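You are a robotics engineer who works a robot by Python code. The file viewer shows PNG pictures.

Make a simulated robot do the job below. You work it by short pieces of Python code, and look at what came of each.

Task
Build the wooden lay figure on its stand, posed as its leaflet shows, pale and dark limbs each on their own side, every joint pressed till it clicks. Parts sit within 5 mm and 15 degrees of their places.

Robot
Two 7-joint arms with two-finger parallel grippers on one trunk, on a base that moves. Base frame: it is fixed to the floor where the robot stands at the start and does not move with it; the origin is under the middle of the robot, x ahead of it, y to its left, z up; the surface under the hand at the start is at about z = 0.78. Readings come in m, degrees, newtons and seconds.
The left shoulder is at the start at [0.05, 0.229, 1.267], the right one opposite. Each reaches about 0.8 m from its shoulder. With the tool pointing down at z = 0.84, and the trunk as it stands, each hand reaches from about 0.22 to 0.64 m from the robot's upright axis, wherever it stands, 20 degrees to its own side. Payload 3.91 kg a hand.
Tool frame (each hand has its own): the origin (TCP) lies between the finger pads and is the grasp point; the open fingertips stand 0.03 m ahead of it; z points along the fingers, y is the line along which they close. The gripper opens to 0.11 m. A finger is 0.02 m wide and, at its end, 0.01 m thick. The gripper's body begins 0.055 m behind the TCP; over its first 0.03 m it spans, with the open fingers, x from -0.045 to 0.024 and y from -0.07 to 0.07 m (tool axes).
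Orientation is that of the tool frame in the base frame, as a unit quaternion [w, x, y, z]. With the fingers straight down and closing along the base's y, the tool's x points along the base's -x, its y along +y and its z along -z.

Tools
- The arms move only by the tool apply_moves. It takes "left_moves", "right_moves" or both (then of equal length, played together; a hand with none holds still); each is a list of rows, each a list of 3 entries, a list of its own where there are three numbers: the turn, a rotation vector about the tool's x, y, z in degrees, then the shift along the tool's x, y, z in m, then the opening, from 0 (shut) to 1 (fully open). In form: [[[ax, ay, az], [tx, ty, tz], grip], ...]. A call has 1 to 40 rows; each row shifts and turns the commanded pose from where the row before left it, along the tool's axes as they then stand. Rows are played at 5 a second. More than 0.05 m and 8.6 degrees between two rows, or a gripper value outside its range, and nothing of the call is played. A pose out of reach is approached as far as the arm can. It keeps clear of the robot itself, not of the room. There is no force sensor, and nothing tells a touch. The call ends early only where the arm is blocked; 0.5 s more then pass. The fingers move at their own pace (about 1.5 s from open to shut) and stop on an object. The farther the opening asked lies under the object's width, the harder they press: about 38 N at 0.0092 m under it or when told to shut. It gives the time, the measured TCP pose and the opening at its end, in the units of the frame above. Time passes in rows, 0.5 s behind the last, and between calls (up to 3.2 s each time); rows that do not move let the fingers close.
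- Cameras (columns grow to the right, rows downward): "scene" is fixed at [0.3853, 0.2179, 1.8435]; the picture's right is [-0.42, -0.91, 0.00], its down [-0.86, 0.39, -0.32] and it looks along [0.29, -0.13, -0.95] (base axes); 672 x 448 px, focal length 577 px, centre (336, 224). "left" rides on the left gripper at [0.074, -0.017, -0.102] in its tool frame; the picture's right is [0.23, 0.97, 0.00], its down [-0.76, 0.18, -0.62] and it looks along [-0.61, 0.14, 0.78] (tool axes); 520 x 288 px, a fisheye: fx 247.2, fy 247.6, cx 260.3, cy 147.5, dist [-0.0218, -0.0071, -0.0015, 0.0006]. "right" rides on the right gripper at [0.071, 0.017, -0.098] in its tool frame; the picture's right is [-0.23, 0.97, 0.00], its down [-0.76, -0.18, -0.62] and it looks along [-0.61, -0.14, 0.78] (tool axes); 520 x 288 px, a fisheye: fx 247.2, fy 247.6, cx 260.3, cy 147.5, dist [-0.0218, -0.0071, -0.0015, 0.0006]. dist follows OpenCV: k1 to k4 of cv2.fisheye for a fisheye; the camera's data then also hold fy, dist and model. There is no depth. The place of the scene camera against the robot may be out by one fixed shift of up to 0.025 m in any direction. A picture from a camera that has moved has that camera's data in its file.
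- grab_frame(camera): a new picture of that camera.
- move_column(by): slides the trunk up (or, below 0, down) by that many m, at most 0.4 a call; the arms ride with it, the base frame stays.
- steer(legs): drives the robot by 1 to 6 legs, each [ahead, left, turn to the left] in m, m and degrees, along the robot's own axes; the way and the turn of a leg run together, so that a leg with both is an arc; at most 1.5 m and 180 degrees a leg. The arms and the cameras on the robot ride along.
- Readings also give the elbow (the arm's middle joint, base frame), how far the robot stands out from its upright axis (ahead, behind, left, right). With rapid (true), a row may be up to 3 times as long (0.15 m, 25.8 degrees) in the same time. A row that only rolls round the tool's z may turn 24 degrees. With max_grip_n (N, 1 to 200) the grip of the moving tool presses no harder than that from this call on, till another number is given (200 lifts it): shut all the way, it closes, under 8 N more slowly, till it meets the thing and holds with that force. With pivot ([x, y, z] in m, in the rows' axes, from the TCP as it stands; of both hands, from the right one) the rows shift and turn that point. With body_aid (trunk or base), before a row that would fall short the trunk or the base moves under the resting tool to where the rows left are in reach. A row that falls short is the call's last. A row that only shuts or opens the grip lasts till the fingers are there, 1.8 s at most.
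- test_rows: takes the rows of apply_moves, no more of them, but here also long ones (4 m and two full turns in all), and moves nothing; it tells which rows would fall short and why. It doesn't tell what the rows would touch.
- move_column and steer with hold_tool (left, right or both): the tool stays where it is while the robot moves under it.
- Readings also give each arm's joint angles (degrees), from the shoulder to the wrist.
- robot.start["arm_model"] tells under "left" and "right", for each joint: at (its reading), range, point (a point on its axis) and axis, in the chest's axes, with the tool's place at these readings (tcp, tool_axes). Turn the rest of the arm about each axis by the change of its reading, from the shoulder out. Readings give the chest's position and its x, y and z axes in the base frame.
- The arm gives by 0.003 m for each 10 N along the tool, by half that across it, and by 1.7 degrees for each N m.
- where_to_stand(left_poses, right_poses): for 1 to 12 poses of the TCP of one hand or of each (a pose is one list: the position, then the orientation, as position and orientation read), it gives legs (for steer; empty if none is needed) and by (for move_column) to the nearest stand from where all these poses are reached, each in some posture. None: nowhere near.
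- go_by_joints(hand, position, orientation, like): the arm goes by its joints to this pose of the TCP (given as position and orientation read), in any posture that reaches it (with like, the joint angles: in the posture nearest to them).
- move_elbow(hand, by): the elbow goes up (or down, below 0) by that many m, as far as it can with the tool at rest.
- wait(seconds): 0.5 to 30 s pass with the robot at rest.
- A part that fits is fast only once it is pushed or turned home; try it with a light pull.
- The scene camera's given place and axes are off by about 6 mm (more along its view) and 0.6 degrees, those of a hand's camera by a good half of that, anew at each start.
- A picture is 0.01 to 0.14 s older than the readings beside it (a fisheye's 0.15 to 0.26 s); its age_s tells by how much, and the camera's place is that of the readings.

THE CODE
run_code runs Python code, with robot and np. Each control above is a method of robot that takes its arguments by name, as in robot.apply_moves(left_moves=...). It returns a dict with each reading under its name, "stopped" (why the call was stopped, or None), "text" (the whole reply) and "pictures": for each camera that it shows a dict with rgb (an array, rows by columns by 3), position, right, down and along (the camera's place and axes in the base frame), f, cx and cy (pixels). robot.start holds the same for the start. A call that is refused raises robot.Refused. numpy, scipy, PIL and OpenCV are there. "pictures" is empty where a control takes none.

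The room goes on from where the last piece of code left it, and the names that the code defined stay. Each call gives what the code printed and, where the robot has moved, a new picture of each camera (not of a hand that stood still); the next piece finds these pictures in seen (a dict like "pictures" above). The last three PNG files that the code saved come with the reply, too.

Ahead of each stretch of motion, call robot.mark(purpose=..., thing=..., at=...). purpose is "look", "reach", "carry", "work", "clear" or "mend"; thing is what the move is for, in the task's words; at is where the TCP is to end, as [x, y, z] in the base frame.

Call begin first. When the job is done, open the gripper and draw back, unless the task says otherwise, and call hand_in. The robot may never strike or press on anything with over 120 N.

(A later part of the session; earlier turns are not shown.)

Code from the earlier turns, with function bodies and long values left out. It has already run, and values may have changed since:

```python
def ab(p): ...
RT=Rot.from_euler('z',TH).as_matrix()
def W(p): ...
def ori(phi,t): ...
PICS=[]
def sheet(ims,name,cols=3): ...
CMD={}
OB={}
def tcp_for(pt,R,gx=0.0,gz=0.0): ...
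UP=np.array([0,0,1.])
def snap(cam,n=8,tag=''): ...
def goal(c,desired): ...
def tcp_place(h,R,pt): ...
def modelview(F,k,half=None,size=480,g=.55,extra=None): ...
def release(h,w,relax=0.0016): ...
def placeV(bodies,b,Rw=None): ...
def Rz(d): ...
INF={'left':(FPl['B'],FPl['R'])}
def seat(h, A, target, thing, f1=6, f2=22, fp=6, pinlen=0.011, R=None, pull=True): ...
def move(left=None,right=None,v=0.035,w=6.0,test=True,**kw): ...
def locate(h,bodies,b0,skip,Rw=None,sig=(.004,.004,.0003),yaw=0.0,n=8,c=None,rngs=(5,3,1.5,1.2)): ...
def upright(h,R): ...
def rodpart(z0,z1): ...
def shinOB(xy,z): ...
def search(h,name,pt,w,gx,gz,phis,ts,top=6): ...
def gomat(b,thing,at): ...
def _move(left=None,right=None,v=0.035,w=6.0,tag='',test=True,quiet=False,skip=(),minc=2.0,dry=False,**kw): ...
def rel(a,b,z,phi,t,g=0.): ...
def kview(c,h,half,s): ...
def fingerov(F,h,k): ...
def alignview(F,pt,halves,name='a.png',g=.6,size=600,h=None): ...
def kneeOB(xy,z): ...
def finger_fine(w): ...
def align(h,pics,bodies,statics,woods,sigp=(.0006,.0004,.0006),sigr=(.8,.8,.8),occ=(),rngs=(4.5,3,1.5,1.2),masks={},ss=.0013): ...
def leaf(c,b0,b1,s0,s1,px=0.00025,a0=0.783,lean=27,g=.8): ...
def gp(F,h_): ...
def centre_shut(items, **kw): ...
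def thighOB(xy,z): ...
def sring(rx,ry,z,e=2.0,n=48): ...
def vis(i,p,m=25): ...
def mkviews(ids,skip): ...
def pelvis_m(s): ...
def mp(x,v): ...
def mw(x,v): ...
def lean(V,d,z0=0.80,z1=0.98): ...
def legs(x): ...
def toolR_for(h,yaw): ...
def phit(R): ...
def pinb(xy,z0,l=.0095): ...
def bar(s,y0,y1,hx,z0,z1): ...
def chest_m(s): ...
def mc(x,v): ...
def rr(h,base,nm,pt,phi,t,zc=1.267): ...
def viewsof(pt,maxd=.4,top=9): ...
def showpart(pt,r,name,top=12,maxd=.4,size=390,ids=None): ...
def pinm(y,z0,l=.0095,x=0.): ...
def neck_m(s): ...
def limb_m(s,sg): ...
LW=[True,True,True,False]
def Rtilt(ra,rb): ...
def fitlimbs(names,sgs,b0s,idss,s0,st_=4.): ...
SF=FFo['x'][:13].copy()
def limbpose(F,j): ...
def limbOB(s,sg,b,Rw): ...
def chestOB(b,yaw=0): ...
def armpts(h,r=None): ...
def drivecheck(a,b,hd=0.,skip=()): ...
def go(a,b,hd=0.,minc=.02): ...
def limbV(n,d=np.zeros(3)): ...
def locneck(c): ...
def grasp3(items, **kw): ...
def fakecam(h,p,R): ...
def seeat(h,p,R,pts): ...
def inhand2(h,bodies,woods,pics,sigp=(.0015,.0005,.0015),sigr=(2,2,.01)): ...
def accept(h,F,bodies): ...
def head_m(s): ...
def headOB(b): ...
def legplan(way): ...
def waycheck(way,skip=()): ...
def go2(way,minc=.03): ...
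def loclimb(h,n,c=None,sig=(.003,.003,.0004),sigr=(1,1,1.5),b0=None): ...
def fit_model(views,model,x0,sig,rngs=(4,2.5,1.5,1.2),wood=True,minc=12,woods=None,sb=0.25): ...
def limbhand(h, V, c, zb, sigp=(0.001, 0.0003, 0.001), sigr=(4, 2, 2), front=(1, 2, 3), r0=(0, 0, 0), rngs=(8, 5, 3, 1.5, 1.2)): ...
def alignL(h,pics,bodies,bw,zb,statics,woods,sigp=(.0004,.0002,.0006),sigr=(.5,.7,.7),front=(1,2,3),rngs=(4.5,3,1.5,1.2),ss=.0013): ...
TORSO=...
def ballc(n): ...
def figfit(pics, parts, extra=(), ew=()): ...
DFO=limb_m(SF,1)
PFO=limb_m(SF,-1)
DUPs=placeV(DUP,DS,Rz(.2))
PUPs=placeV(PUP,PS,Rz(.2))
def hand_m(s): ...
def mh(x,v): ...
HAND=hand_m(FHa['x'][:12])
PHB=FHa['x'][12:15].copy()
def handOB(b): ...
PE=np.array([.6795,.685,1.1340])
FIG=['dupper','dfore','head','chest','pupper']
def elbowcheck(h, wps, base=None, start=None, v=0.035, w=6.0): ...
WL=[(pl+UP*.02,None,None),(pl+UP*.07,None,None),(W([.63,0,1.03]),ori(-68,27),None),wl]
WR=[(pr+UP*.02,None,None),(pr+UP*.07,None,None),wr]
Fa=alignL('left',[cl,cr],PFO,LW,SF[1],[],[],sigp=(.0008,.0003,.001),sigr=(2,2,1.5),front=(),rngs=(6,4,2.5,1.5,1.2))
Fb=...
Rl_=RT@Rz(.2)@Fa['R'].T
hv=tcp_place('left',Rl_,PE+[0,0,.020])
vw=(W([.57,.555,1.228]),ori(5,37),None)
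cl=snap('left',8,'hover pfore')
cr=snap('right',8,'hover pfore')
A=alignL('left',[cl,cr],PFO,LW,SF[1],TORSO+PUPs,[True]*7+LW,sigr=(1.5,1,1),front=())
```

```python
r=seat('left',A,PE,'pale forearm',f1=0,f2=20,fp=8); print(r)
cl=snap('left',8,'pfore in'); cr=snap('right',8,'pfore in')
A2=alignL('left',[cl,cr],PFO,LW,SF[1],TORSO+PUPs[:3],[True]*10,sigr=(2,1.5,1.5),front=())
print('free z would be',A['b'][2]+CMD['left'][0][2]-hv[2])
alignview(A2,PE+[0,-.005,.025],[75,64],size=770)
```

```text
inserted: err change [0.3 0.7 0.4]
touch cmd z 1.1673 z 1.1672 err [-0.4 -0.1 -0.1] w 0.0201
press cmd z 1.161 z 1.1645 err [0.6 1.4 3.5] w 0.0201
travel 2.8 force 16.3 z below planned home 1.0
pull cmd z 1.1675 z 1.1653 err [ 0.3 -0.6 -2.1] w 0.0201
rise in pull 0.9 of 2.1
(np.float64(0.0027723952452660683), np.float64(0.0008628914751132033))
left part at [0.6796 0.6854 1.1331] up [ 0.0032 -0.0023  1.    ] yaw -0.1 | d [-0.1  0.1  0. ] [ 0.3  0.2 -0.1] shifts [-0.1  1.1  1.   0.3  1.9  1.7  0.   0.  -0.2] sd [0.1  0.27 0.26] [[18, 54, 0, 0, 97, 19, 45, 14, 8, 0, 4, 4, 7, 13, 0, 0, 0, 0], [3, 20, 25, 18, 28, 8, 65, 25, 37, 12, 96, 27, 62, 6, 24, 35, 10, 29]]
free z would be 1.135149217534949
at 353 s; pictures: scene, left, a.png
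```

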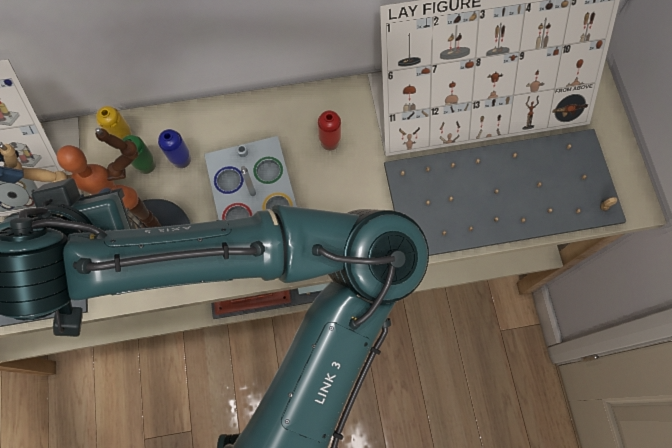

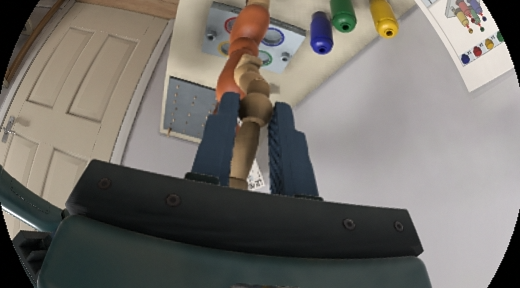

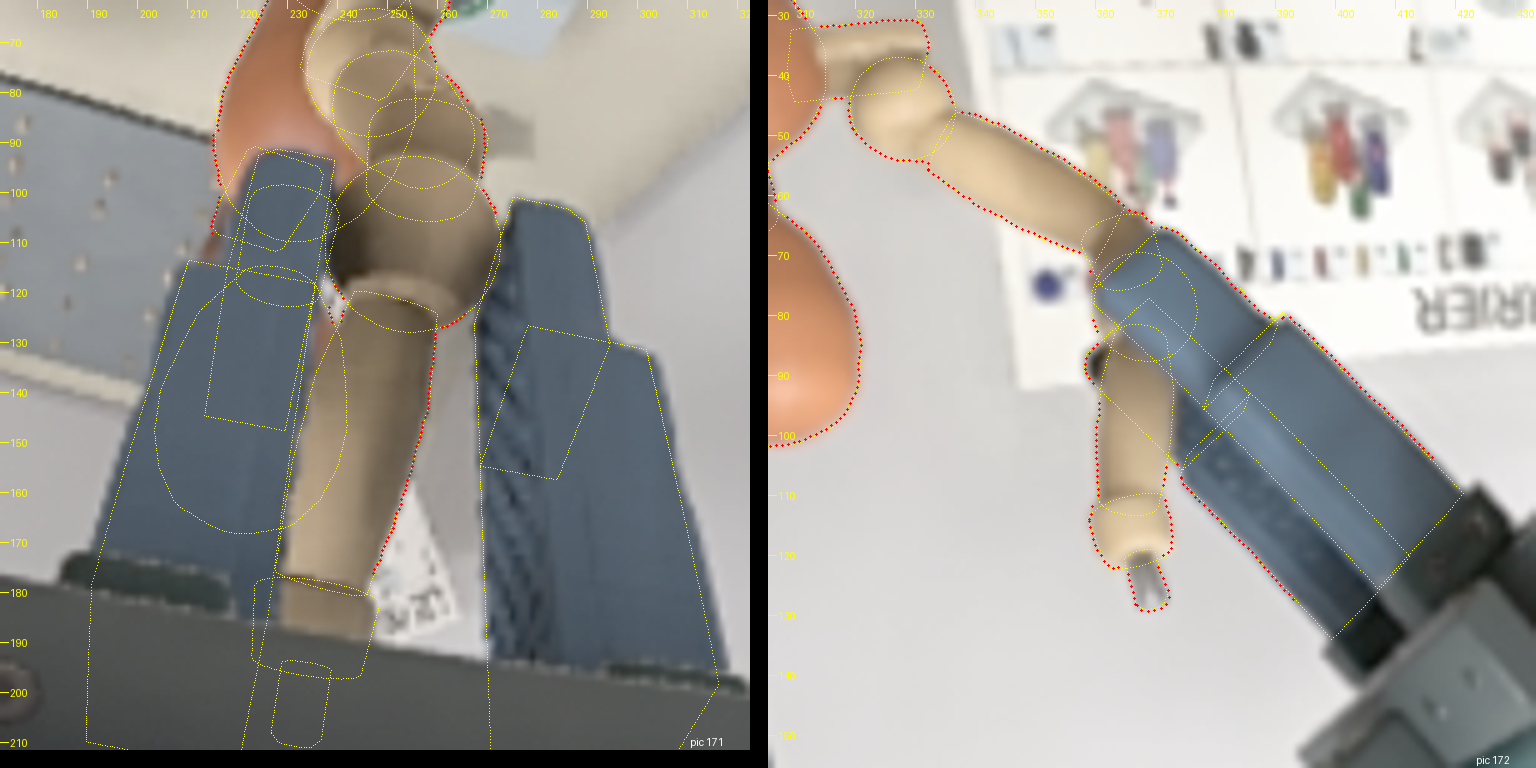

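```python
PE=np.array([.6796,.6852,1.1333]); DE=np.array([.6803,.5349,1.1334])
OB['pfore']=limbOB(SF,-1,PE,Rz(.2)); OB['dfore']=limbOB(SF,1,DE,Rz(.2)); FIG+=['pfore']
DW=DE+Rz(.2)@[0,SF[2],SF[4]]; PW=PE+Rz(.2)@[0,-SF[2],SF[4]]; print(DW,PW)
vw=(W([.665,.775,1.235]),ori(-45,35),None)
print(seeat('left',vw[0],vw[1],[DW-[0,0,.06],DW,DW+[0,0,.02],DW+[0,0,.06]]))
robot.mark(purpose='clear',thing='pale forearm',at=vw[0].tolist())
release('left',.034,.002)
p,R=CMD['left']
Rr_=RT@Rz(.2)@INF['right'][1].T; print(phit(Rr_)); hv=tcp_place('right',Rr_,DW+[0,0,.019])
robot.mark(purpose='carry',thing='dark hand',at=hv.tolist())
move(left=[(p+W([-.003,.018,.022]),None,None),(p+W([-.008,.055,.05]),ori(-65,32),None),vw],right=[(hv+W([-.04,0,.008]),ori(1,27),None),(hv,Rr_,None)],tag='hover dhand',minc=3)
cl=snap('left',8,'hover dhand'); cr=snap('right',8,'hover dhand')
DFOs=placeV(DFO,DE,Rz(.2)); PFOs=placeV(PFO,PE,Rz(.2))
A=alignL('right',[cr,cl],HAND,[True,True],.0285,TORSO[2:]+DUPs[:3]+DFOs+PUPs[:3]+PFOs,[True]*8+LW+[True]*3+LW,sigp=(.0006,.0003,.0008),sigr=(1.5,1.5,1),front=()); print('target',DW)
alignview(A,DW+[0,0,.012],[64,42],size=770)
```

```text
[0.6802 0.5516 1.1932] [0.6797 0.6685 1.1931]
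(array([0.568, 0.852, 1.278]), [[138.0, 86.0], [125.0, 127.0], [121.0, 141.0], [113.0, 172.0]])
released 0.0341 [ 0.3 -0.2 -1.2]
(np.float64(-1.9), np.float64(21.5))
hand-hand 113.5
left rows 8 min clearance (7.8, 'finger', 'pfore', 0)
right rows 8 min clearance (10.5, 'part', 'dfore', 7)
left at [0.6652 0.7754 1.2339] err mm [ 0.2  0.4 -1.1] deg [-0.3 -0.1  0.1] w 0.0341 elbow [0.422 1.097 1.33 ] q [112.4, 42.8, -91.6, 101.6, 99.7, -65.7, 16.2]
right at [0.6741 0.5521 1.2575] err mm [0.4 0.2 0.5] deg [0.  0.  0.2] w 0.0194 elbow [0.475 0.309 1.318] q [104.4, 29.3, -73.9, 90.6, 83.4, -103.2, 58.8]
right part at [0.6785 0.5529 1.2152] up [-0.0068 -0.0009  1.    ] yaw 0.4 | d [ 0.3  0.  -0.3] [ 0.  -0.4 -0. ] shifts [-1.8  1.2  2.  -1.7  2.4  2.1  0.2 -0.   0. ] sd [0.11 0.05 0.15] [[54, 67, 15, 0, 3, 0, 95, 16, 54, 7, 33, 33, 35, 14, 10, 31, 6, 31, 24, 29, 14, 0, 0, 0, 0], [30, 0, 46, 17, 10, 6, 60, 10, 29, 7, 23, 31, 20, 15, 1, 18, 9, 37, 63, 29, 19, 10, 0, 9, 0]]
target [0.6802 0.5516 1.1932]
at 356 s; pictures: scene, right, left, a.png
```

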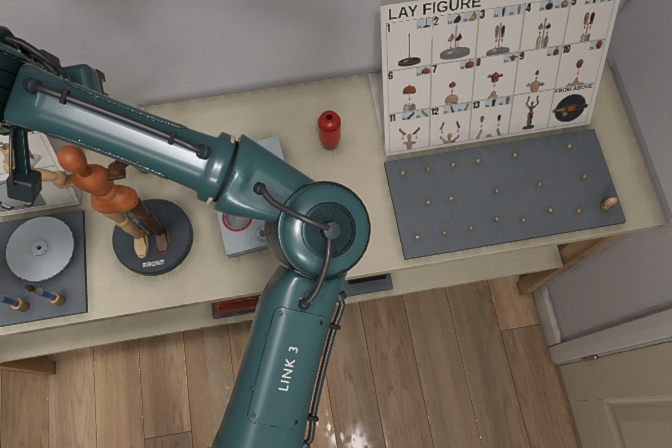

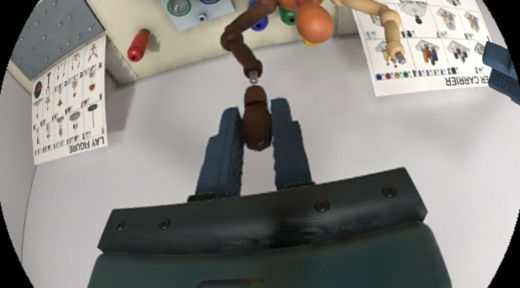

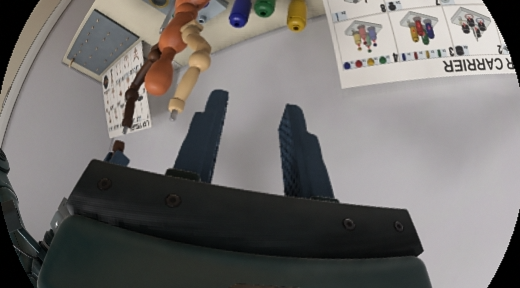

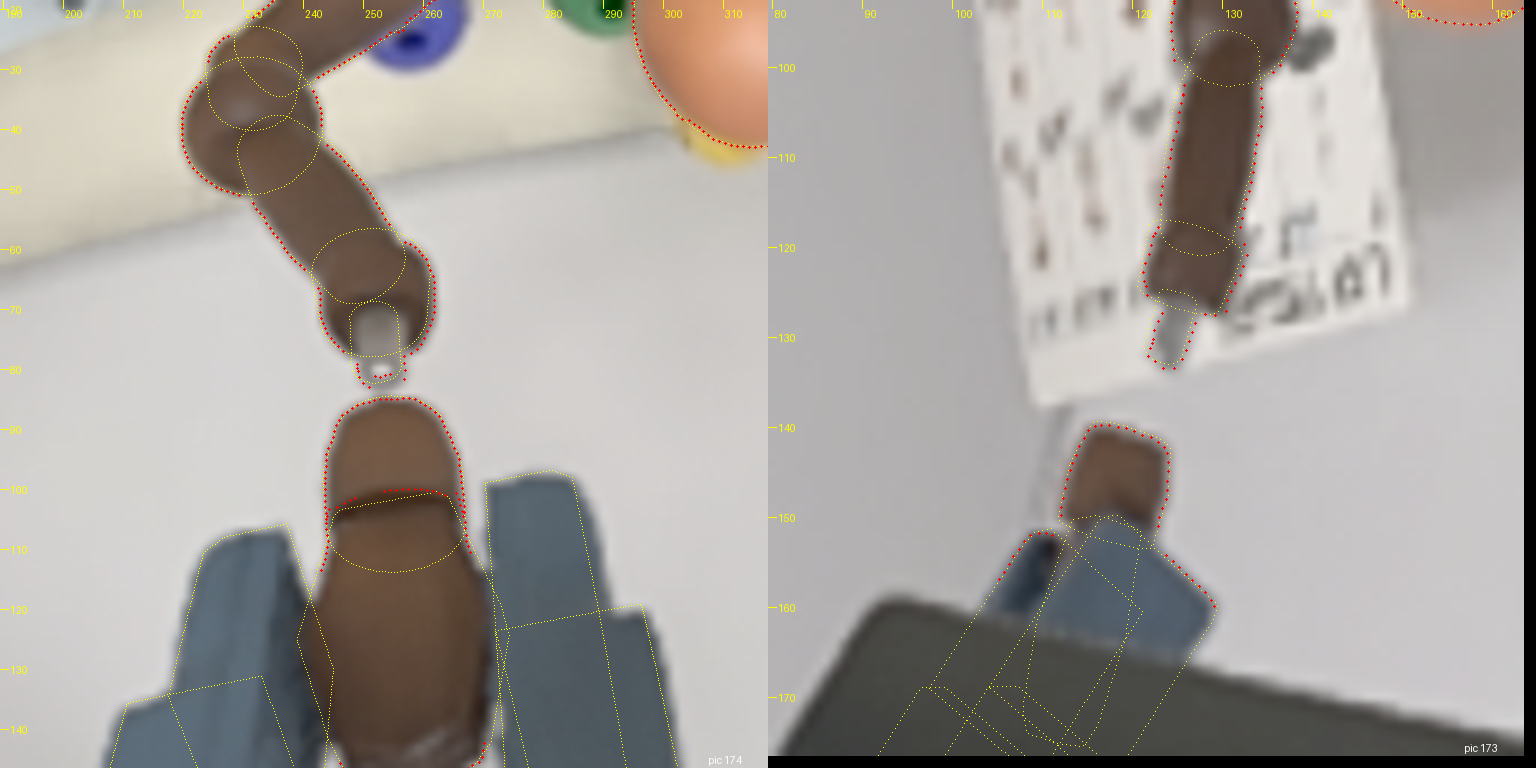

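```python
r=seat('right',A,DW,'dark hand',f1=0,f2=21,fp=8); print(r)
cl=snap('left',8,'dhand in'); cr=snap('right',8,'dhand in')
A2=alignL('right',[cr,cl],HAND,[True,True],.0285,TORSO[2:]+DUPs[:3]+DFOs[:3]+PUPs[:3]+PFOs,[True]*14+LW,sigp=(.001,.0003,.001),sigr=(2,2,1),front=())
print('free z would be',A['b'][2]+CMD['right'][0][2]-hv[2])
alignview(A2,DW+[0,0,.012],[64,42],size=770)
```

```text
inserted: err change [-1.  -0.2  0.8]
touch cmd z 1.236 z 1.2365 err [-1.  -0.4  0.6] w 0.0194
press cmd z 1.229 z 1.235 err [-1.3 -1.4  5.9] w 0.0194
travel 1.5 force 19.1 z below planned home 0.5
pull cmd z 1.2367 z 1.2355 err [-0.5  0.1 -1.1] w 0.0194
rise in pull 0.6 of 2.2
(np.float64(0.0015395129138253694), np.float64(0.0005674920542186879))
right part at [0.6811 0.5519 1.1921] up [ 0.02   -0.0119  0.9997] yaw 0.2 | d [ 0.3 -0.   0.1] [ 0.5  1.6 -0.2] shifts [ 0.6  1.5  1.5 -0.2  0.8  1.3  0.3 -0.1 -0.2] sd [0.08 0.04 0.12] [[25, 71, 22, 4, 7, 0, 110, 20, 61, 9, 39, 41, 22, 18, 53, 8, 36, 31, 35, 17, 0, 0, 0, 0], [17, 0, 46, 18, 10, 6, 61, 10, 29, 7, 23, 31, 13, 2, 18, 8, 38, 64, 28, 20, 21, 4, 28, 0]]
free z would be 1.1949616906374054
at 360 s; pictures: scene, right, a.png
```

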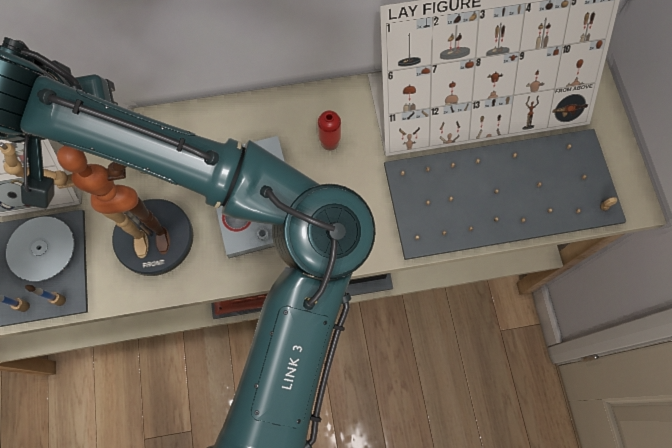

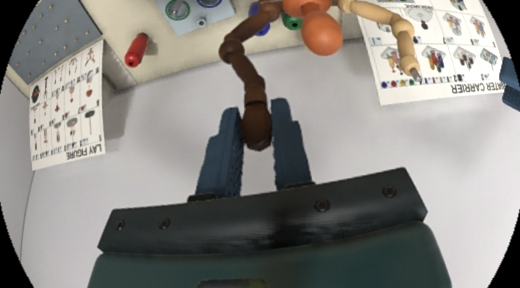

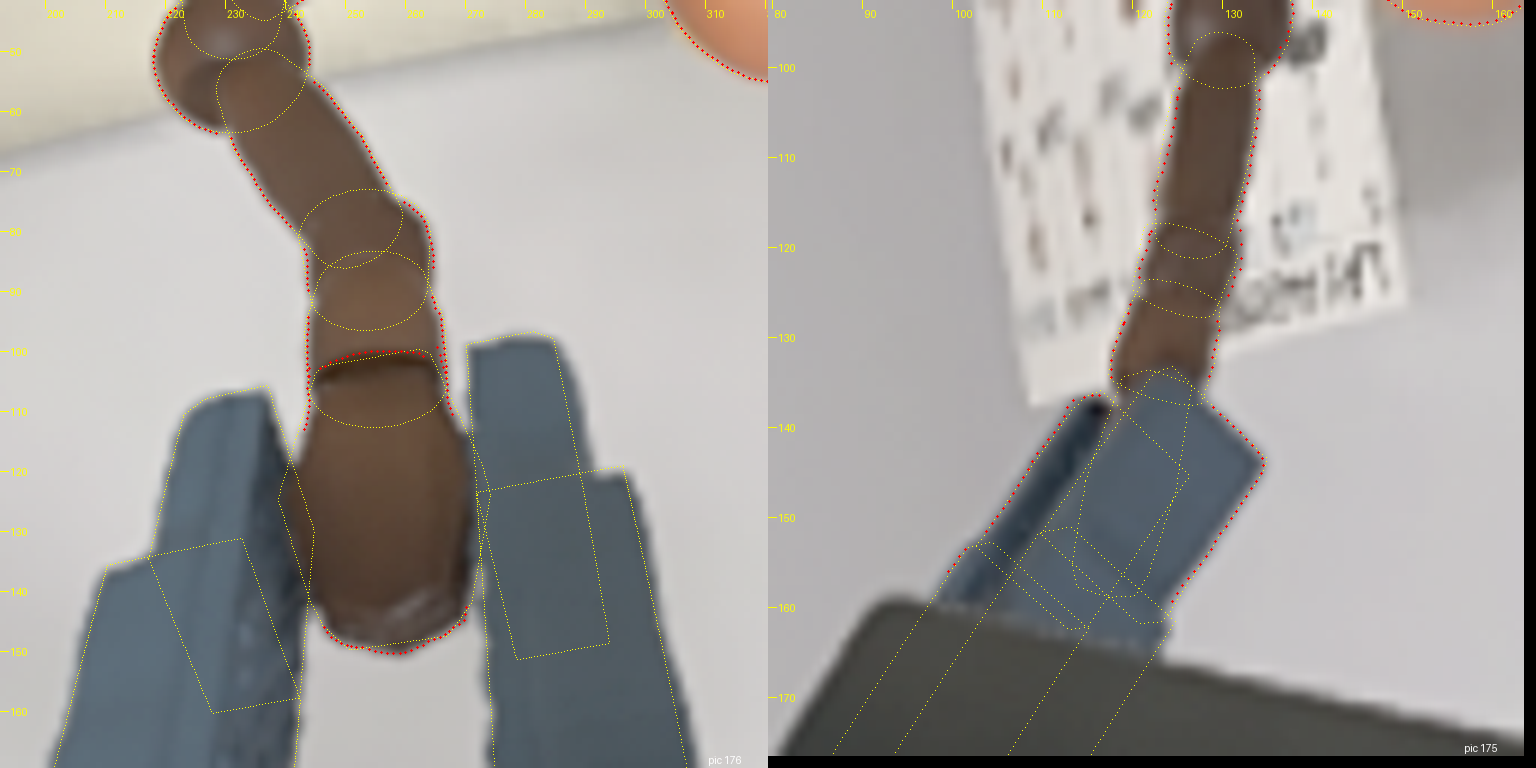

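```python
DW=np.array([.6805,.5517,1.1924]); OB['dhand']=handOB(DW); FIG+=['dhand']
wl=rel(.42,.17,1.27,-35,38); wr=rel(.44,-.20,1.17,0,22,.033/.11)
print(seeat('left',wl[0],wl[1],[PW-[0,0,.06],PW,PW+[0,0,.02],PW+[0,0,.06]]))
robot.mark(purpose='clear',thing='dark hand',at=wr[0].tolist())
release('right',.034,.0022)
p,R=CMD['right']
move(right=[(p+W([-.016,0,.008]),None,None),(p+W([-.05,-.008,0]),None,None),wr],left=[(wl[0],wl[1],None)],tag='clear R',minc=3)
Rr_=ori(0,22); gr=tcp_for(PHB+[0,0,.0285],Rr_,.0,.019)
cl=snap('left',8,'after dhand')
robot.mark(purpose='reach',thing='pale hand',at=gr.tolist())
go2([(.16,.30,0)])
WR=[(W([.59,-.20,.97]),Rr_,None),(gr+UP*.035,Rr_,.033/.11)]; elbowcheck('right',WR); move(right=WR,dry=True)
```

```text
(array([0.46 , 0.904, 1.306]), [[191.0, 70.0], [180.0, 108.0], [177.0, 122.0], [170.0, 151.0]])
released 0.0343 [-1.3 -0.5  0.3]
hand-hand 135.2
left rows 6 min clearance (74.2, 'finger', 'pfore', 0)
right rows 6 min clearance (5.6, 'finger', 'dhand', 0)
left at [0.5721 0.8459 1.2691] err mm [ 1.3  1.2 -0.9] deg [-0.1  0.1  0.1] w 0.0341 elbow [0.338 1.165 1.329] q [123.2, 61.4, -89.9, 122.5, 100.9, -72.3, 30.8]
right at [0.595  0.474  1.1689] err mm [ 1.3 -0.9 -1.1] deg [ 0.2 -0.3 -0.1] w 0.0339 elbow [0.405 0.205 1.268] q [98.2, 53.4, -78.0, 120.7, 83.1, -94.6, 66.3]
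way check {'left hand': (0.064, 'dhand', 20), 'left arm': (0.208, 'dhand', 23), 'right hand': (0.063, 'dfore', 0), 'right arm': (0.134, 'wall', 24)} max a 0.16
base [0.1582 0.2993 1.2401] -0.1536071750716962 [0.461, 0.295, 0.552, 0.53]
right elbow worst case: figure 0.469 row 0 wall 0.061 row 8
hand-hand 293.8
right rows 17 min clearance (13.9, 'finger', 'phand', 16)
at 367 s; pictures: scene, right, left
```

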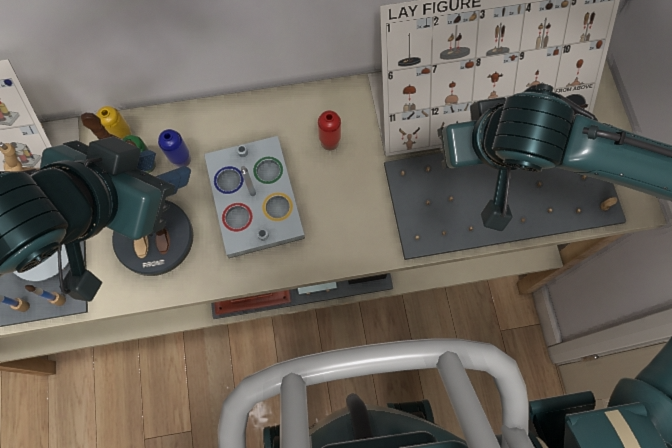

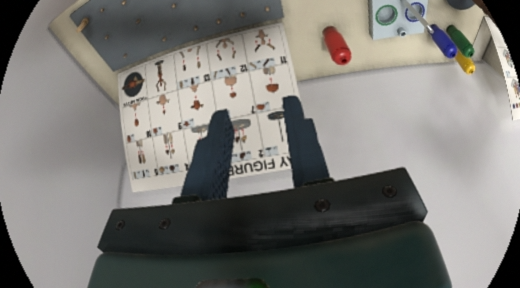

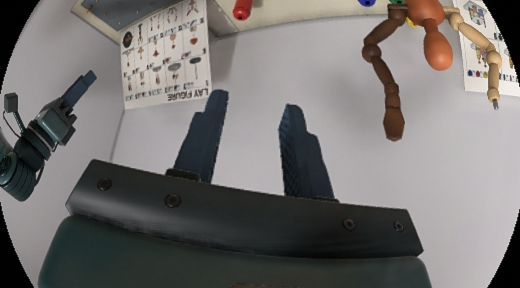

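```python
move(right=WR,tag='pre phand',minc=5)
Fr=locate('right',HAND,PHB,['phand'],yaw=2.); ims=[modelview(Fr,0,size=500)]
assert np.abs(Fr['b']-PHB).max()<.003 and min(Fr['cnt'][0])>20
g2=goal(Fr['c'],tcp_for(Fr['b']+[0,0,.0285],Rr_,.0,.019))
move(right=[(g2+UP*.02,None,None),(g2,None,None)],v=.012,tag='at phand',minc=2.0)
Fr=locate('right',HAND,Fr['b'],['phand'],yaw=1.); ims.append(modelview(Fr,0,size=500))
grasp3({'right':(Fr,.0285,'phand',HAND,(.0,.019))})
cr=snap('right',8,'phand held'); Fh=inhand2('right',HAND,[True,True],[cr],sigr=(2,1,1)); sheet(ims+[modelview(Fh,0,size=500)],'a.png',3)
for db in (0,.03,.05,.07):
    p,R=CMD['left']; print(db,seeat('left',p+W([0,.67+db-.2993,0]),R,[PW-[0,0,.06],PW,PW+[0,0,.02],PW+[0,0,.06]]))
```

```text
hand-hand 293.8
right rows 17 min clearance (13.9, 'finger', 'phand', 16)
right at [ 0.5873 -0.2461  0.8708] err mm [-0.9  0.9  1.5] deg [-0.1 -0.1 -0.1] w 0.0339 elbow [ 0.265 -0.234  1.212] q [65.9, 81.7, -99.0, 83.6, 88.7, -34.9, 3.0]
right found [ 0.5953 -0.2469  0.7882] d [ 0.1  0.1 -0. ] yaw 0.6 sd [0.3  0.07 0.29] [[43, 82]]
hand-hand 663.0
right rows 4 min clearance (5.9, 'finger', 'phand', 3)
right at [ 0.5868 -0.2468  0.8339] err mm [-2.   0.7  1.2] deg [-0.1 -0.1 -0.1] w 0.0339 elbow [ 0.28  -0.227  1.194] q [61.5, 77.7, -100.1, 78.6, 90.6, -29.6, 1.5]
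right found [ 0.5931 -0.2457  0.7878] d [-2.3  1.2 -0.4] yaw -0.3 sd [0.36 0.07 0.26] [[54, 104]]
right shift [ 0.0011  0.0013 -0.0005]
right at [ 0.5865 -0.2467  0.8334] err mm [-1.  -0.4  0.6] deg [-0.2 -0.  -0.1] w 0.0194 elbow [ 0.281 -0.228  1.194] q [61.4, 77.9, -100.1, 78.9, 90.4, -29.5, 1.8]
right B [0.0075 0.0002 0.0441] dB [-3.2  0.1 -1.3] +- [0.44 0.14 0.88] rot [ 0.7 -0.   0. ] +- [0.3 0.7 1. ] [[54, 38]]
0 (array([0.469, 0.9  , 1.306]), [[191.0, 68.0], [180.0, 106.0], [177.0, 120.0], [170.0, 150.0]])
0.03 (array([0.469, 0.93 , 1.306]), [[177.0, 71.0], [165.0, 108.0], [162.0, 121.0], [155.0, 149.0]])
0.05 (array([0.469, 0.95 , 1.306]), [[168.0, 73.0], [156.0, 109.0], [153.0, 122.0], [146.0, 149.0]])
0.07 (array([0.469, 0.97 , 1.306]), [[159.0, 75.0], [148.0, 110.0], [145.0, 122.0], [138.0, 148.0]])
at 373 s; pictures: scene, right, a.png
```

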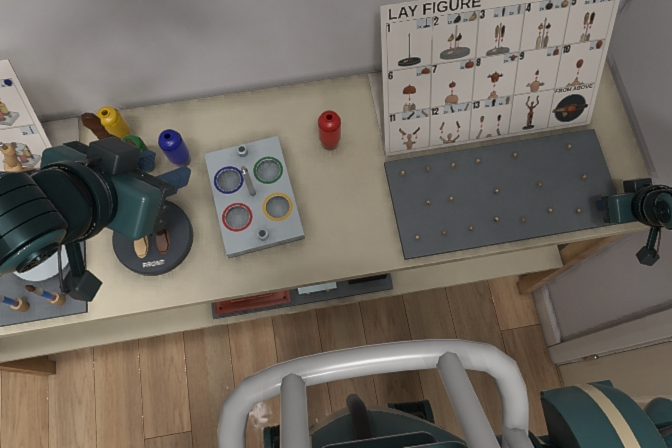

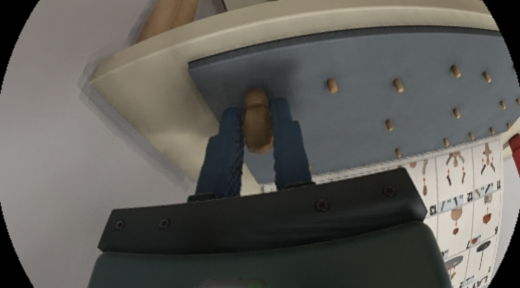

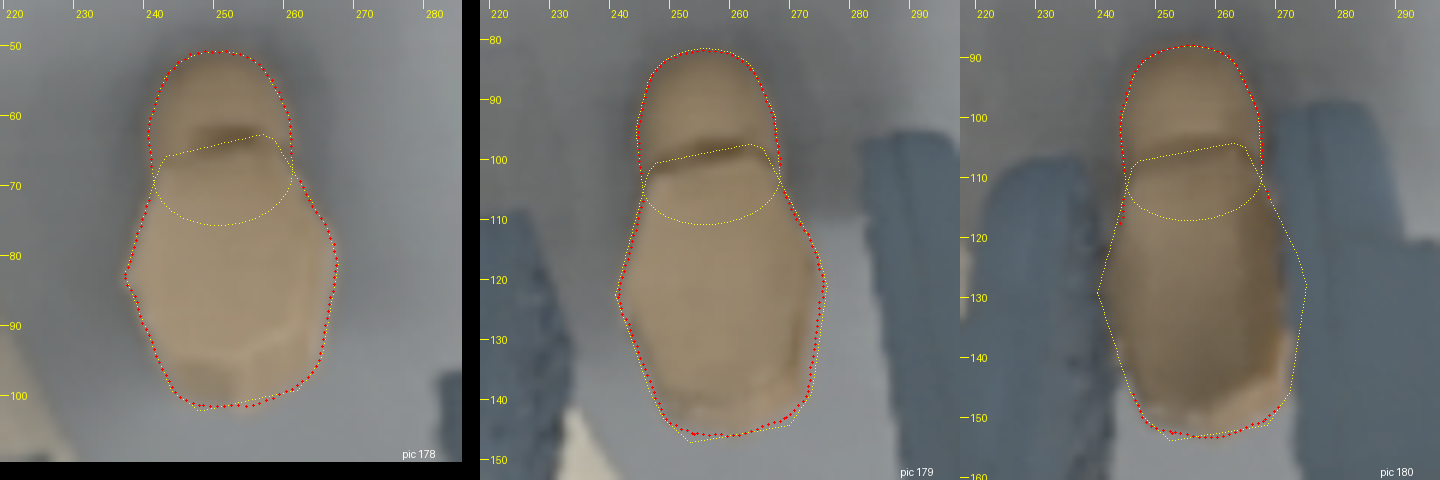

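```python
accept('right',Fh,HAND)
pr,Rr_=CMD['right']; wr=rel(.435,-.09,1.25,0,22)
WR=[(pr+UP*.02,None,None),(pr+UP*.07,None,None),(W([.595,-.05,1.10]),None,None),(wr[0],None,None)]; elbowcheck('right',WR)
robot.mark(purpose='carry',thing='pale hand',at=tcp_place('right',Rr_,PW+[0,0,.019]).tolist())
move(right=WR,tag='carry phand',skip=['pegs'],minc=1.)
go2([(.16,.72,0)])
cr=snap('right',8,'carry phand'); Fh=inhand2('right',HAND,[True,True],[cr],sigr=(2,1,1)); accept('right',Fh,HAND)
Rr_=RT@Rz(.2)@INF['right'][1].T; print(phit(Rr_)); hv=tcp_place('right',Rr_,PW+[0,0,.019])
move(right=[(hv+W([-.025,-.008,.004]),Rr_,None),(hv,Rr_,None)],tag='hover phand',minc=3)
cl=snap('left',8,'hover phand'); cr=snap('right',8,'hover phand')
DHs=placeV(HAND,DW,Rz(.2))
A=alignL('right',[cr,cl],HAND,[True,True],.0285,TORSO[2:]+DUPs[:3]+DFOs[:3]+DHs+PUPs[:3]+PFOs,[True]*16+LW,sigp=(.0006,.0003,.0008),sigr=(1.5,1.5,1),front=()); print('target',PW)
alignview(A,PW+[0,0,.012],[64,38],size=770)
```

```text
right elbow worst case: figure 0.364 row 22 wall 0.06 row 6
hand-hand 156.6
right rows 23 min clearance (10.1, 'part', 'table', 0)
right at [0.5938 0.2101 1.2505] err mm [0.9 1.9 0.5] deg [-0.2 -0.  -0.2] w 0.0194 elbow [ 0.465 -0.074  1.342] q [110.8, 30.7, -78.4, 107.8, 92.3, -100.9, 77.2]
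way check {'left hand': (0.064, 'dhand', 4), 'left arm': (0.21, 'dhand', 0), 'right hand': (0.061, 'dhand', 18), 'right arm': (0.18, 'dhand', 24)} max a 0.16
base [0.1604 0.7258 1.2391] -0.2370272039706553 [0.457, 0.295, 0.552, 0.432]
right B [0.008  0.0001 0.0439] dB [ 0.5 -0.1 -0.2] +- [0.47 0.2  0.89] rot [-0.   0.3  0. ] +- [0.4 0.8 1. ] [[31, 34]]
(np.float64(-1.6), np.float64(22.4))
hand-hand 140.1
right rows 3 min clearance (10.5, 'part', 'pfore', 2)
right at [0.6683 0.6686 1.255 ] err mm [-2.  -0.4 -0.8] deg [ 0.1 -0.1 -0.1] w 0.0194 elbow [0.487 0.404 1.338] q [109.5, 20.7, -80.6, 88.6, 86.7, -98.6, 66.6]
right part at [0.6757 0.6682 1.2128] up [-0.0092  0.0025  1.    ] yaw 0.2 | d [-0.5 -0.1  1. ] [-0.2 -0.4  0. ] shifts [-3.3  0.3  2.2 -0.   1.7  1.9 -1.4  0.7  0.7] sd [0.1  0.07 0.14] [[46, 63, 41, 14, 25, 0, 98, 24, 61, 7, 29, 26, 16, 20, 70, 13, 40, 9, 26, 38, 36, 7, 0, 0, 0, 0], [25, 0, 36, 12, 3, 4, 60, 10, 26, 5, 15, 23, 6, 10, 35, 3, 19, 5, 22, 39, 17, 12, 22, 19, 26, 13]]
target [0.6797 0.6685 1.1931]
at 383 s; pictures: scene, right, left, a.png
```

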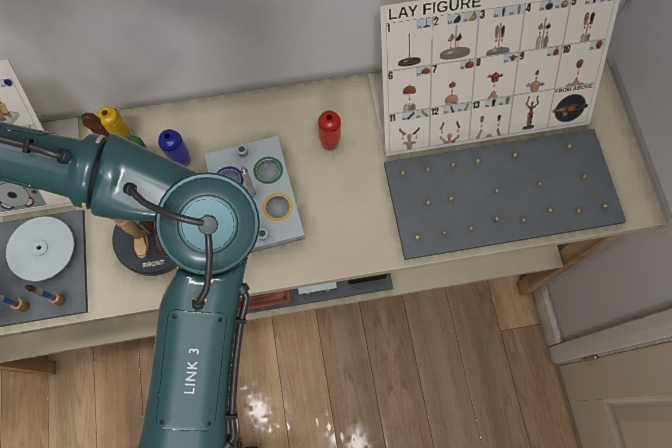

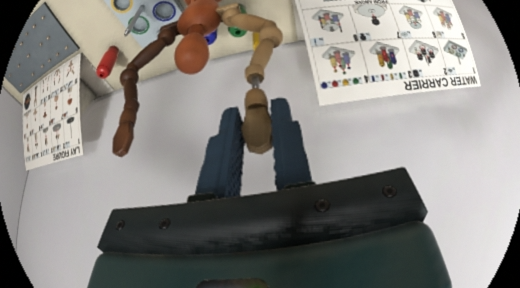

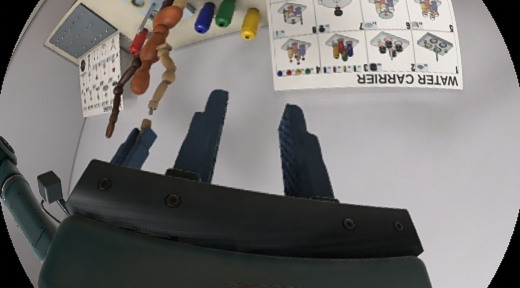

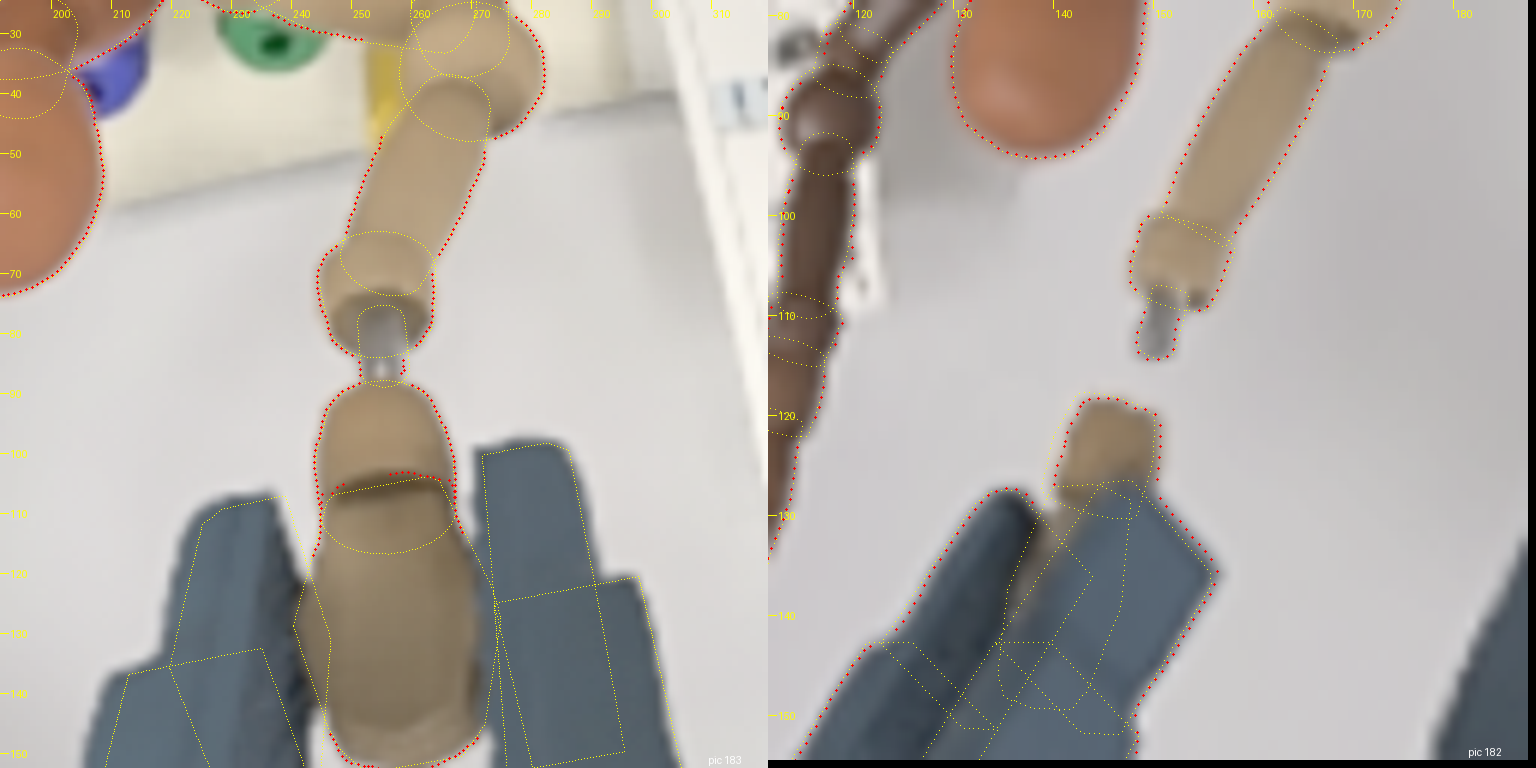

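```python
A3=alignL('right',[cr,cl],HAND,[True,True],.0285,PFOs+PUPs[1:3],LW+[True]*2,sigp=(.001,.0003,.0012),sigr=(1.5,1.5,1),front=(),ss=.003)
A4=alignL('right',[cr,cl],HAND[:1]+[HAND[1]]+[HAND[1][:4]*0+[[0,0,.03],[1e-4,0,.03],[0,1e-4,.03],[0,0,.0301]]],[True,True,False],.0285,PFOs+PUPs[1:3],LW+[True]*2,sigp=(.001,.0003,.0012),sigr=(1.5,1.5,1),front=(),ss=.003) if False else None
alignview(A3,PW+[0,0,.012],[48,24],size=770)
```

```text
right part at [0.6773 0.6682 1.2105] up [-0.0069  0.0024  1.    ] yaw 0.2 | d [-0.2  0.   0.5] [-0.2 -0.3  0.1] shifts [-1.2  0.3 -0.6  2.6 -1.6 -0.2 -0.8  0.3  0.1] sd [0.3  0.08 0.42] [[45, 63, 26, 39, 38, 4, 48, 8, 0, 0, 0, 0], [24, 0, 23, 40, 18, 12, 28, 4, 22, 19, 25, 13]]
at 383 s; pictures: a.png
```

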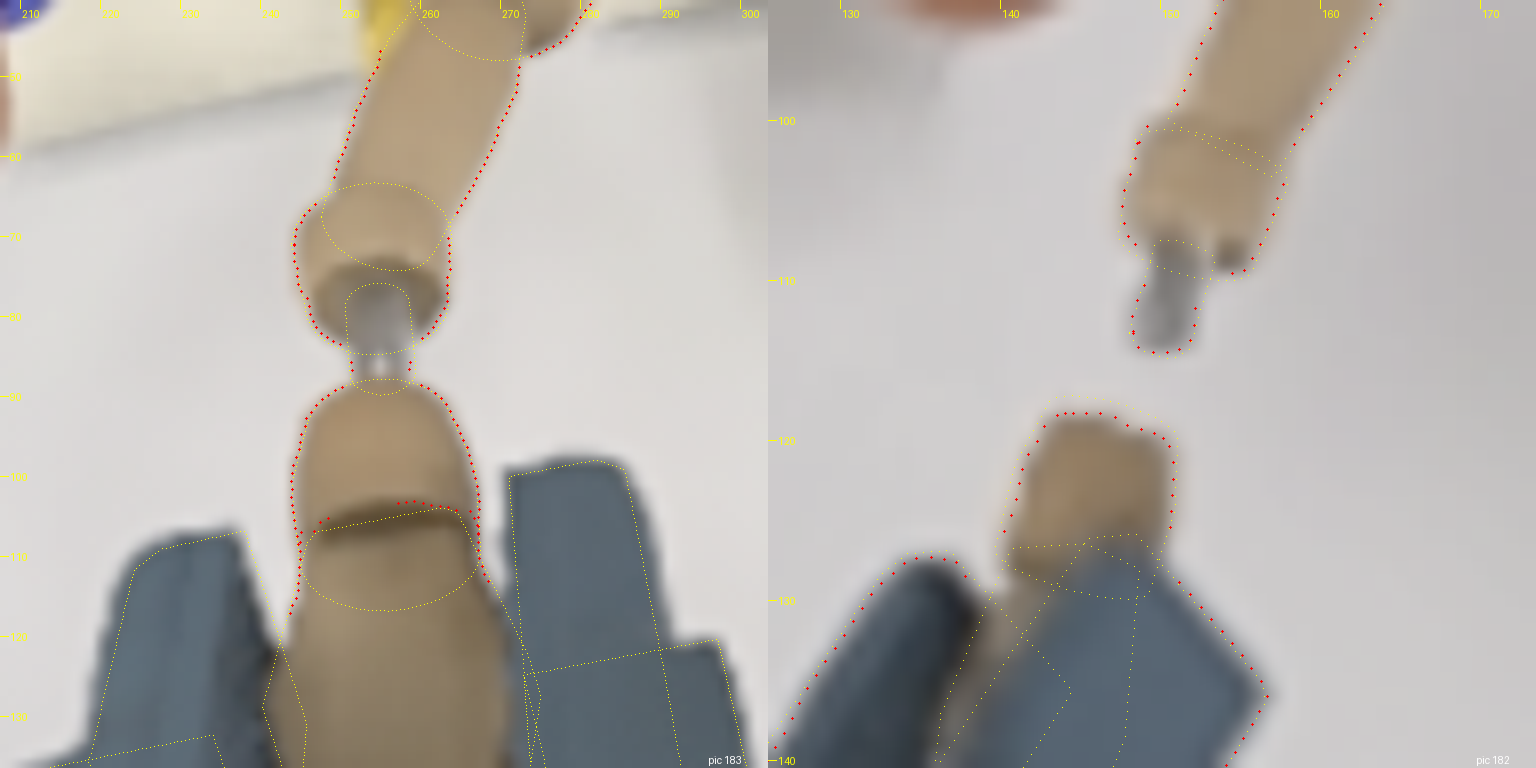

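```python
accept('right',A,HAND); p,R=CMD['right']
hv=p+W(PW+[0,0,.0145]-A['b'])
move(right=[(hv,None,None)],v=.004,tag='above pin',minc=2)
cl=snap('left',8,'hover phand'); cr=snap('right',8,'hover phand')
A=alignL('right',[cr,cl],HAND,[True,True],.0285,TORSO[2:]+DUPs[:3]+DFOs[:3]+DHs+PUPs[:3]+PFOs,[True]*16+LW,sigp=(.0006,.0003,.0008),sigr=(1,1,1),front=()); print('target',PW)
alignview(A,PW+[0,0,.012],[48,24],size=770)
```

```text
hand-hand 141.2
right rows 2 min clearance (3.2, 'part', 'pfore', 1)
right at [0.674  0.6696 1.2503] err mm [-0.3  0.3 -0.4] deg [ 0.1 -0.1  0. ] w 0.0194 elbow [0.49  0.406 1.34 ] q [108.9, 20.4, -80.9, 87.8, 86.1, -98.1, 66.1]
right part at [0.6824 0.6713 1.2081] up [-0.0002  0.0014  1.    ] yaw 0.2 | d [ 0.7  0.1 -0.8] [ 0.   0.5 -0. ] shifts [-0.8  2.3  1.9  0.   1.8  2.   0.5 -0.   0.3] sd [0.09 0.07 0.14] [[49, 70, 38, 5, 24, 0, 101, 25, 63, 8, 29, 26, 16, 22, 73, 13, 43, 9, 30, 44, 38, 11, 0, 0, 0, 0], [25, 0, 37, 12, 3, 4, 60, 11, 27, 5, 15, 23, 6, 10, 35, 3, 19, 5, 22, 39, 17, 12, 23, 19, 24, 16]]
target [0.6797 0.6685 1.1931]
at 384 s; pictures: scene, right, a.png
```

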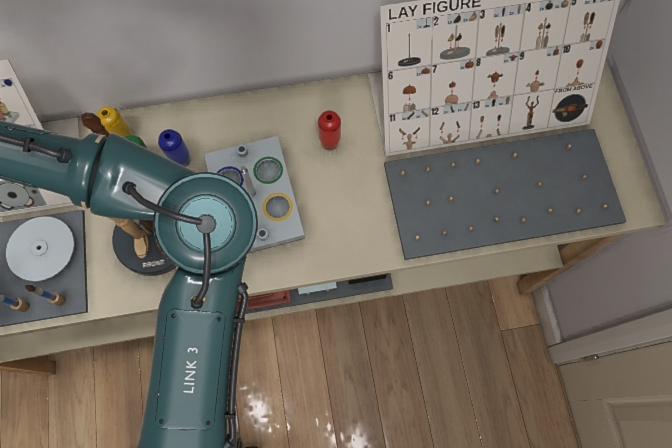

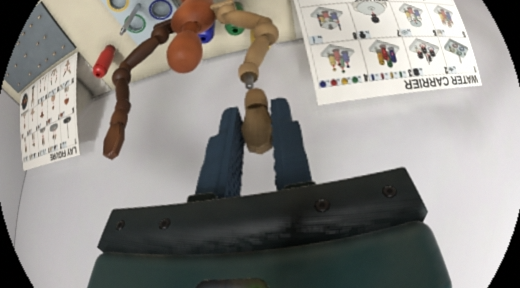

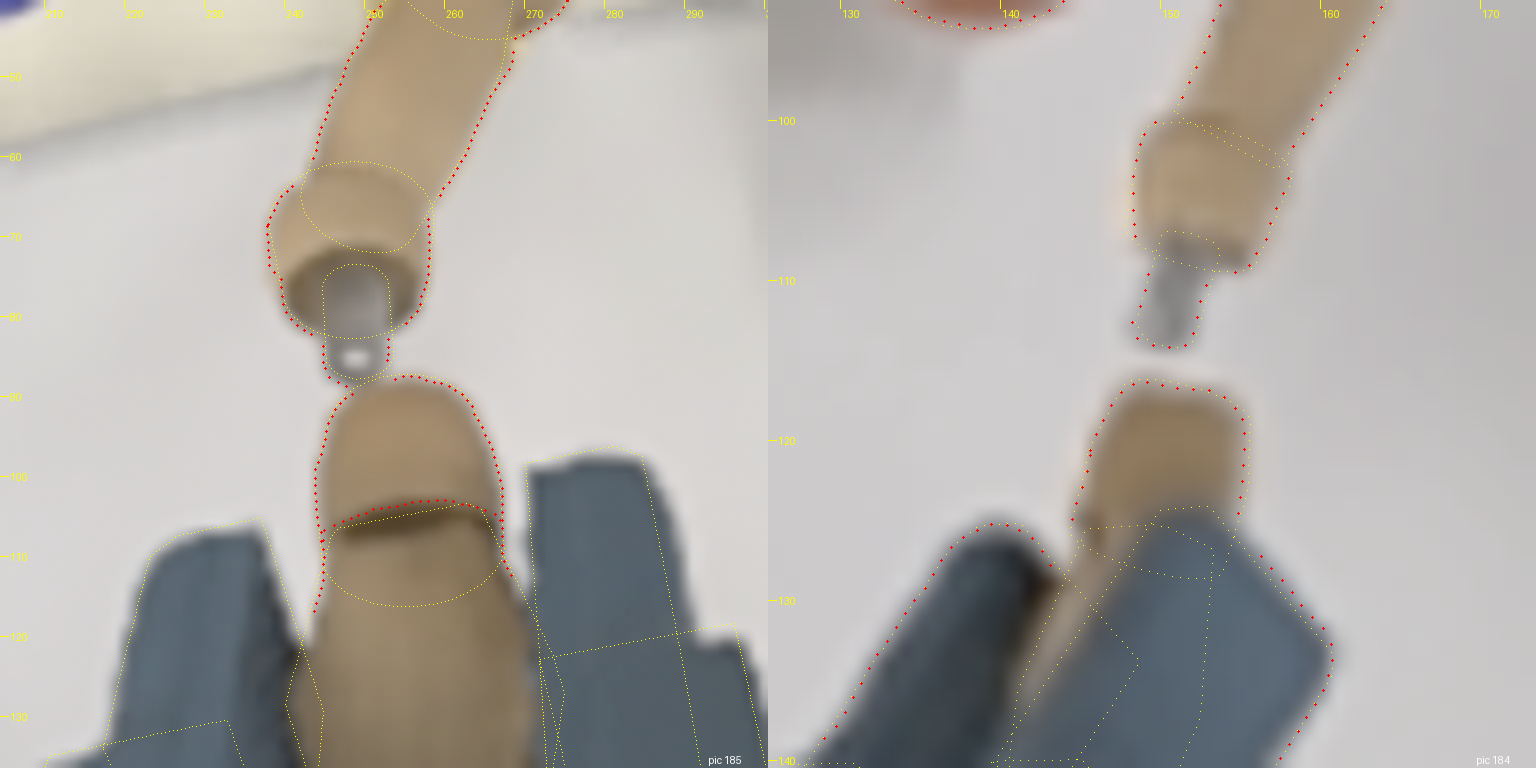

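```python
cl=snap('left',8,'hover phand'); cr=snap('right',8,'hover phand')
SP_=TORSO[2:]+DUPs[:3]+DFOs[:3]+DHs+PUPs[:3]+PFOs
A=alignL('right',[cr,cl],HAND,[True,True],.0285,SP_,[True]*16+LW,sigp=(.0006,.0003,.0008),sigr=(1,1,1),front=()); print('target',PW)
print(ab(cr['tcp']),ab(CMD['right'][0]),ab(PICS[183]['tcp']),ab(PICS[185]['tcp']))
alignview(A,PW+[0,0,.012],[48,24],size=770)
```

```text
right part at [0.6824 0.6713 1.2081] up [0.0002 0.0017 1.    ] yaw 0.2 | d [ 0.7  0.1 -0.8] [-0.   0.5 -0. ] shifts [-0.8  2.3  1.9  0.   1.8  2.   0.5 -0.   0.3] sd [0.09 0.07 0.14] [[50, 70, 38, 5, 24, 0, 101, 25, 63, 8, 29, 26, 16, 22, 73, 13, 43, 9, 30, 44, 38, 11, 0, 0, 0, 0], [25, 0, 37, 12, 3, 4, 60, 11, 27, 5, 15, 23, 6, 10, 35, 3, 19, 5, 22, 39, 17, 12, 23, 19, 24, 16]]
target [0.6797 0.6685 1.1931]
[0.6739 0.6694 1.2502] [0.6743 0.6694 1.2506] [0.6685 0.6685 1.255 ] [0.6739 0.6694 1.2502]
at 384 s; pictures: a.png
```

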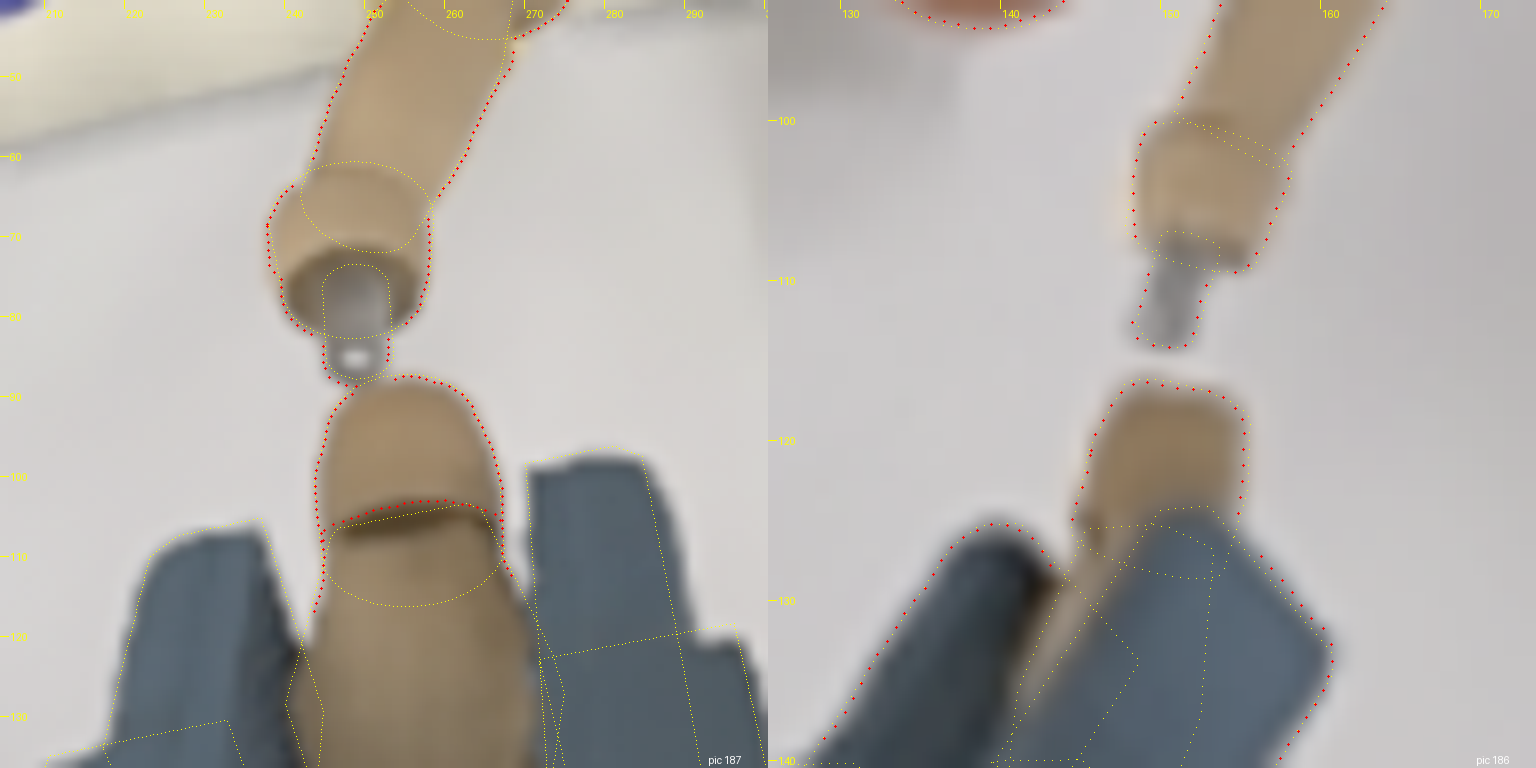

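```python
PW=np.array([.6797,.6685,1.1925])
r=seat('right',A,PW,'pale hand',f1=0,f2=21,fp=8); print(r)
cl=snap('left',8,'phand in'); cr=snap('right',8,'phand in')
A2=alignL('right',[cr,cl],HAND,[True,True],.0285,SP_[:-1],[True]*19,sigp=(.001,.0003,.001),sigr=(2,2,1),front=())
print('free z would be',A['b'][2]+CMD['right'][0][2]-hv[2])
alignview(A2,PW+[0,0,.012],[56,30],size=780)
```

```text
inserted: err change [ 0.7  0.  -0.3]
touch cmd z 1.236 z 1.2365 err [0.  0.3 0.5] w 0.0194
press cmd z 1.2291 z 1.2342 err [-1.2  0.7  5.2] w 0.0194
travel 2.2 force 19.6 z below planned home 0.4
pull cmd z 1.2368 z 1.2349 err [-0.6 -0.6 -1.9] w 0.0194
rise in pull 0.7 of 2.2
(np.float64(0.002214516151920032), np.float64(0.0006705034435217083))
right part at [0.6794 0.6684 1.193 ] up [ 0.0303 -0.0046  0.9995] yaw 0.1 | d [ 0.2  0.  -0.1] [ 0.4  1.7 -0.1] shifts [ 0.5  2.4  1.6 -0.3  2.3  1.5  0.5 -0.1  0.2] sd [0.09 0.07 0.13] [[26, 71, 50, 26, 26, 0, 108, 27, 66, 7, 33, 31, 18, 24, 77, 14, 44, 10, 28, 47, 22, 0, 0, 0, 0], [12, 0, 37, 12, 3, 4, 60, 11, 32, 5, 15, 23, 6, 10, 35, 3, 19, 5, 22, 39, 11, 22, 17, 24, 15]]
free z would be 1.1943538261625544
at 387 s; pictures: scene, right, a.png
```

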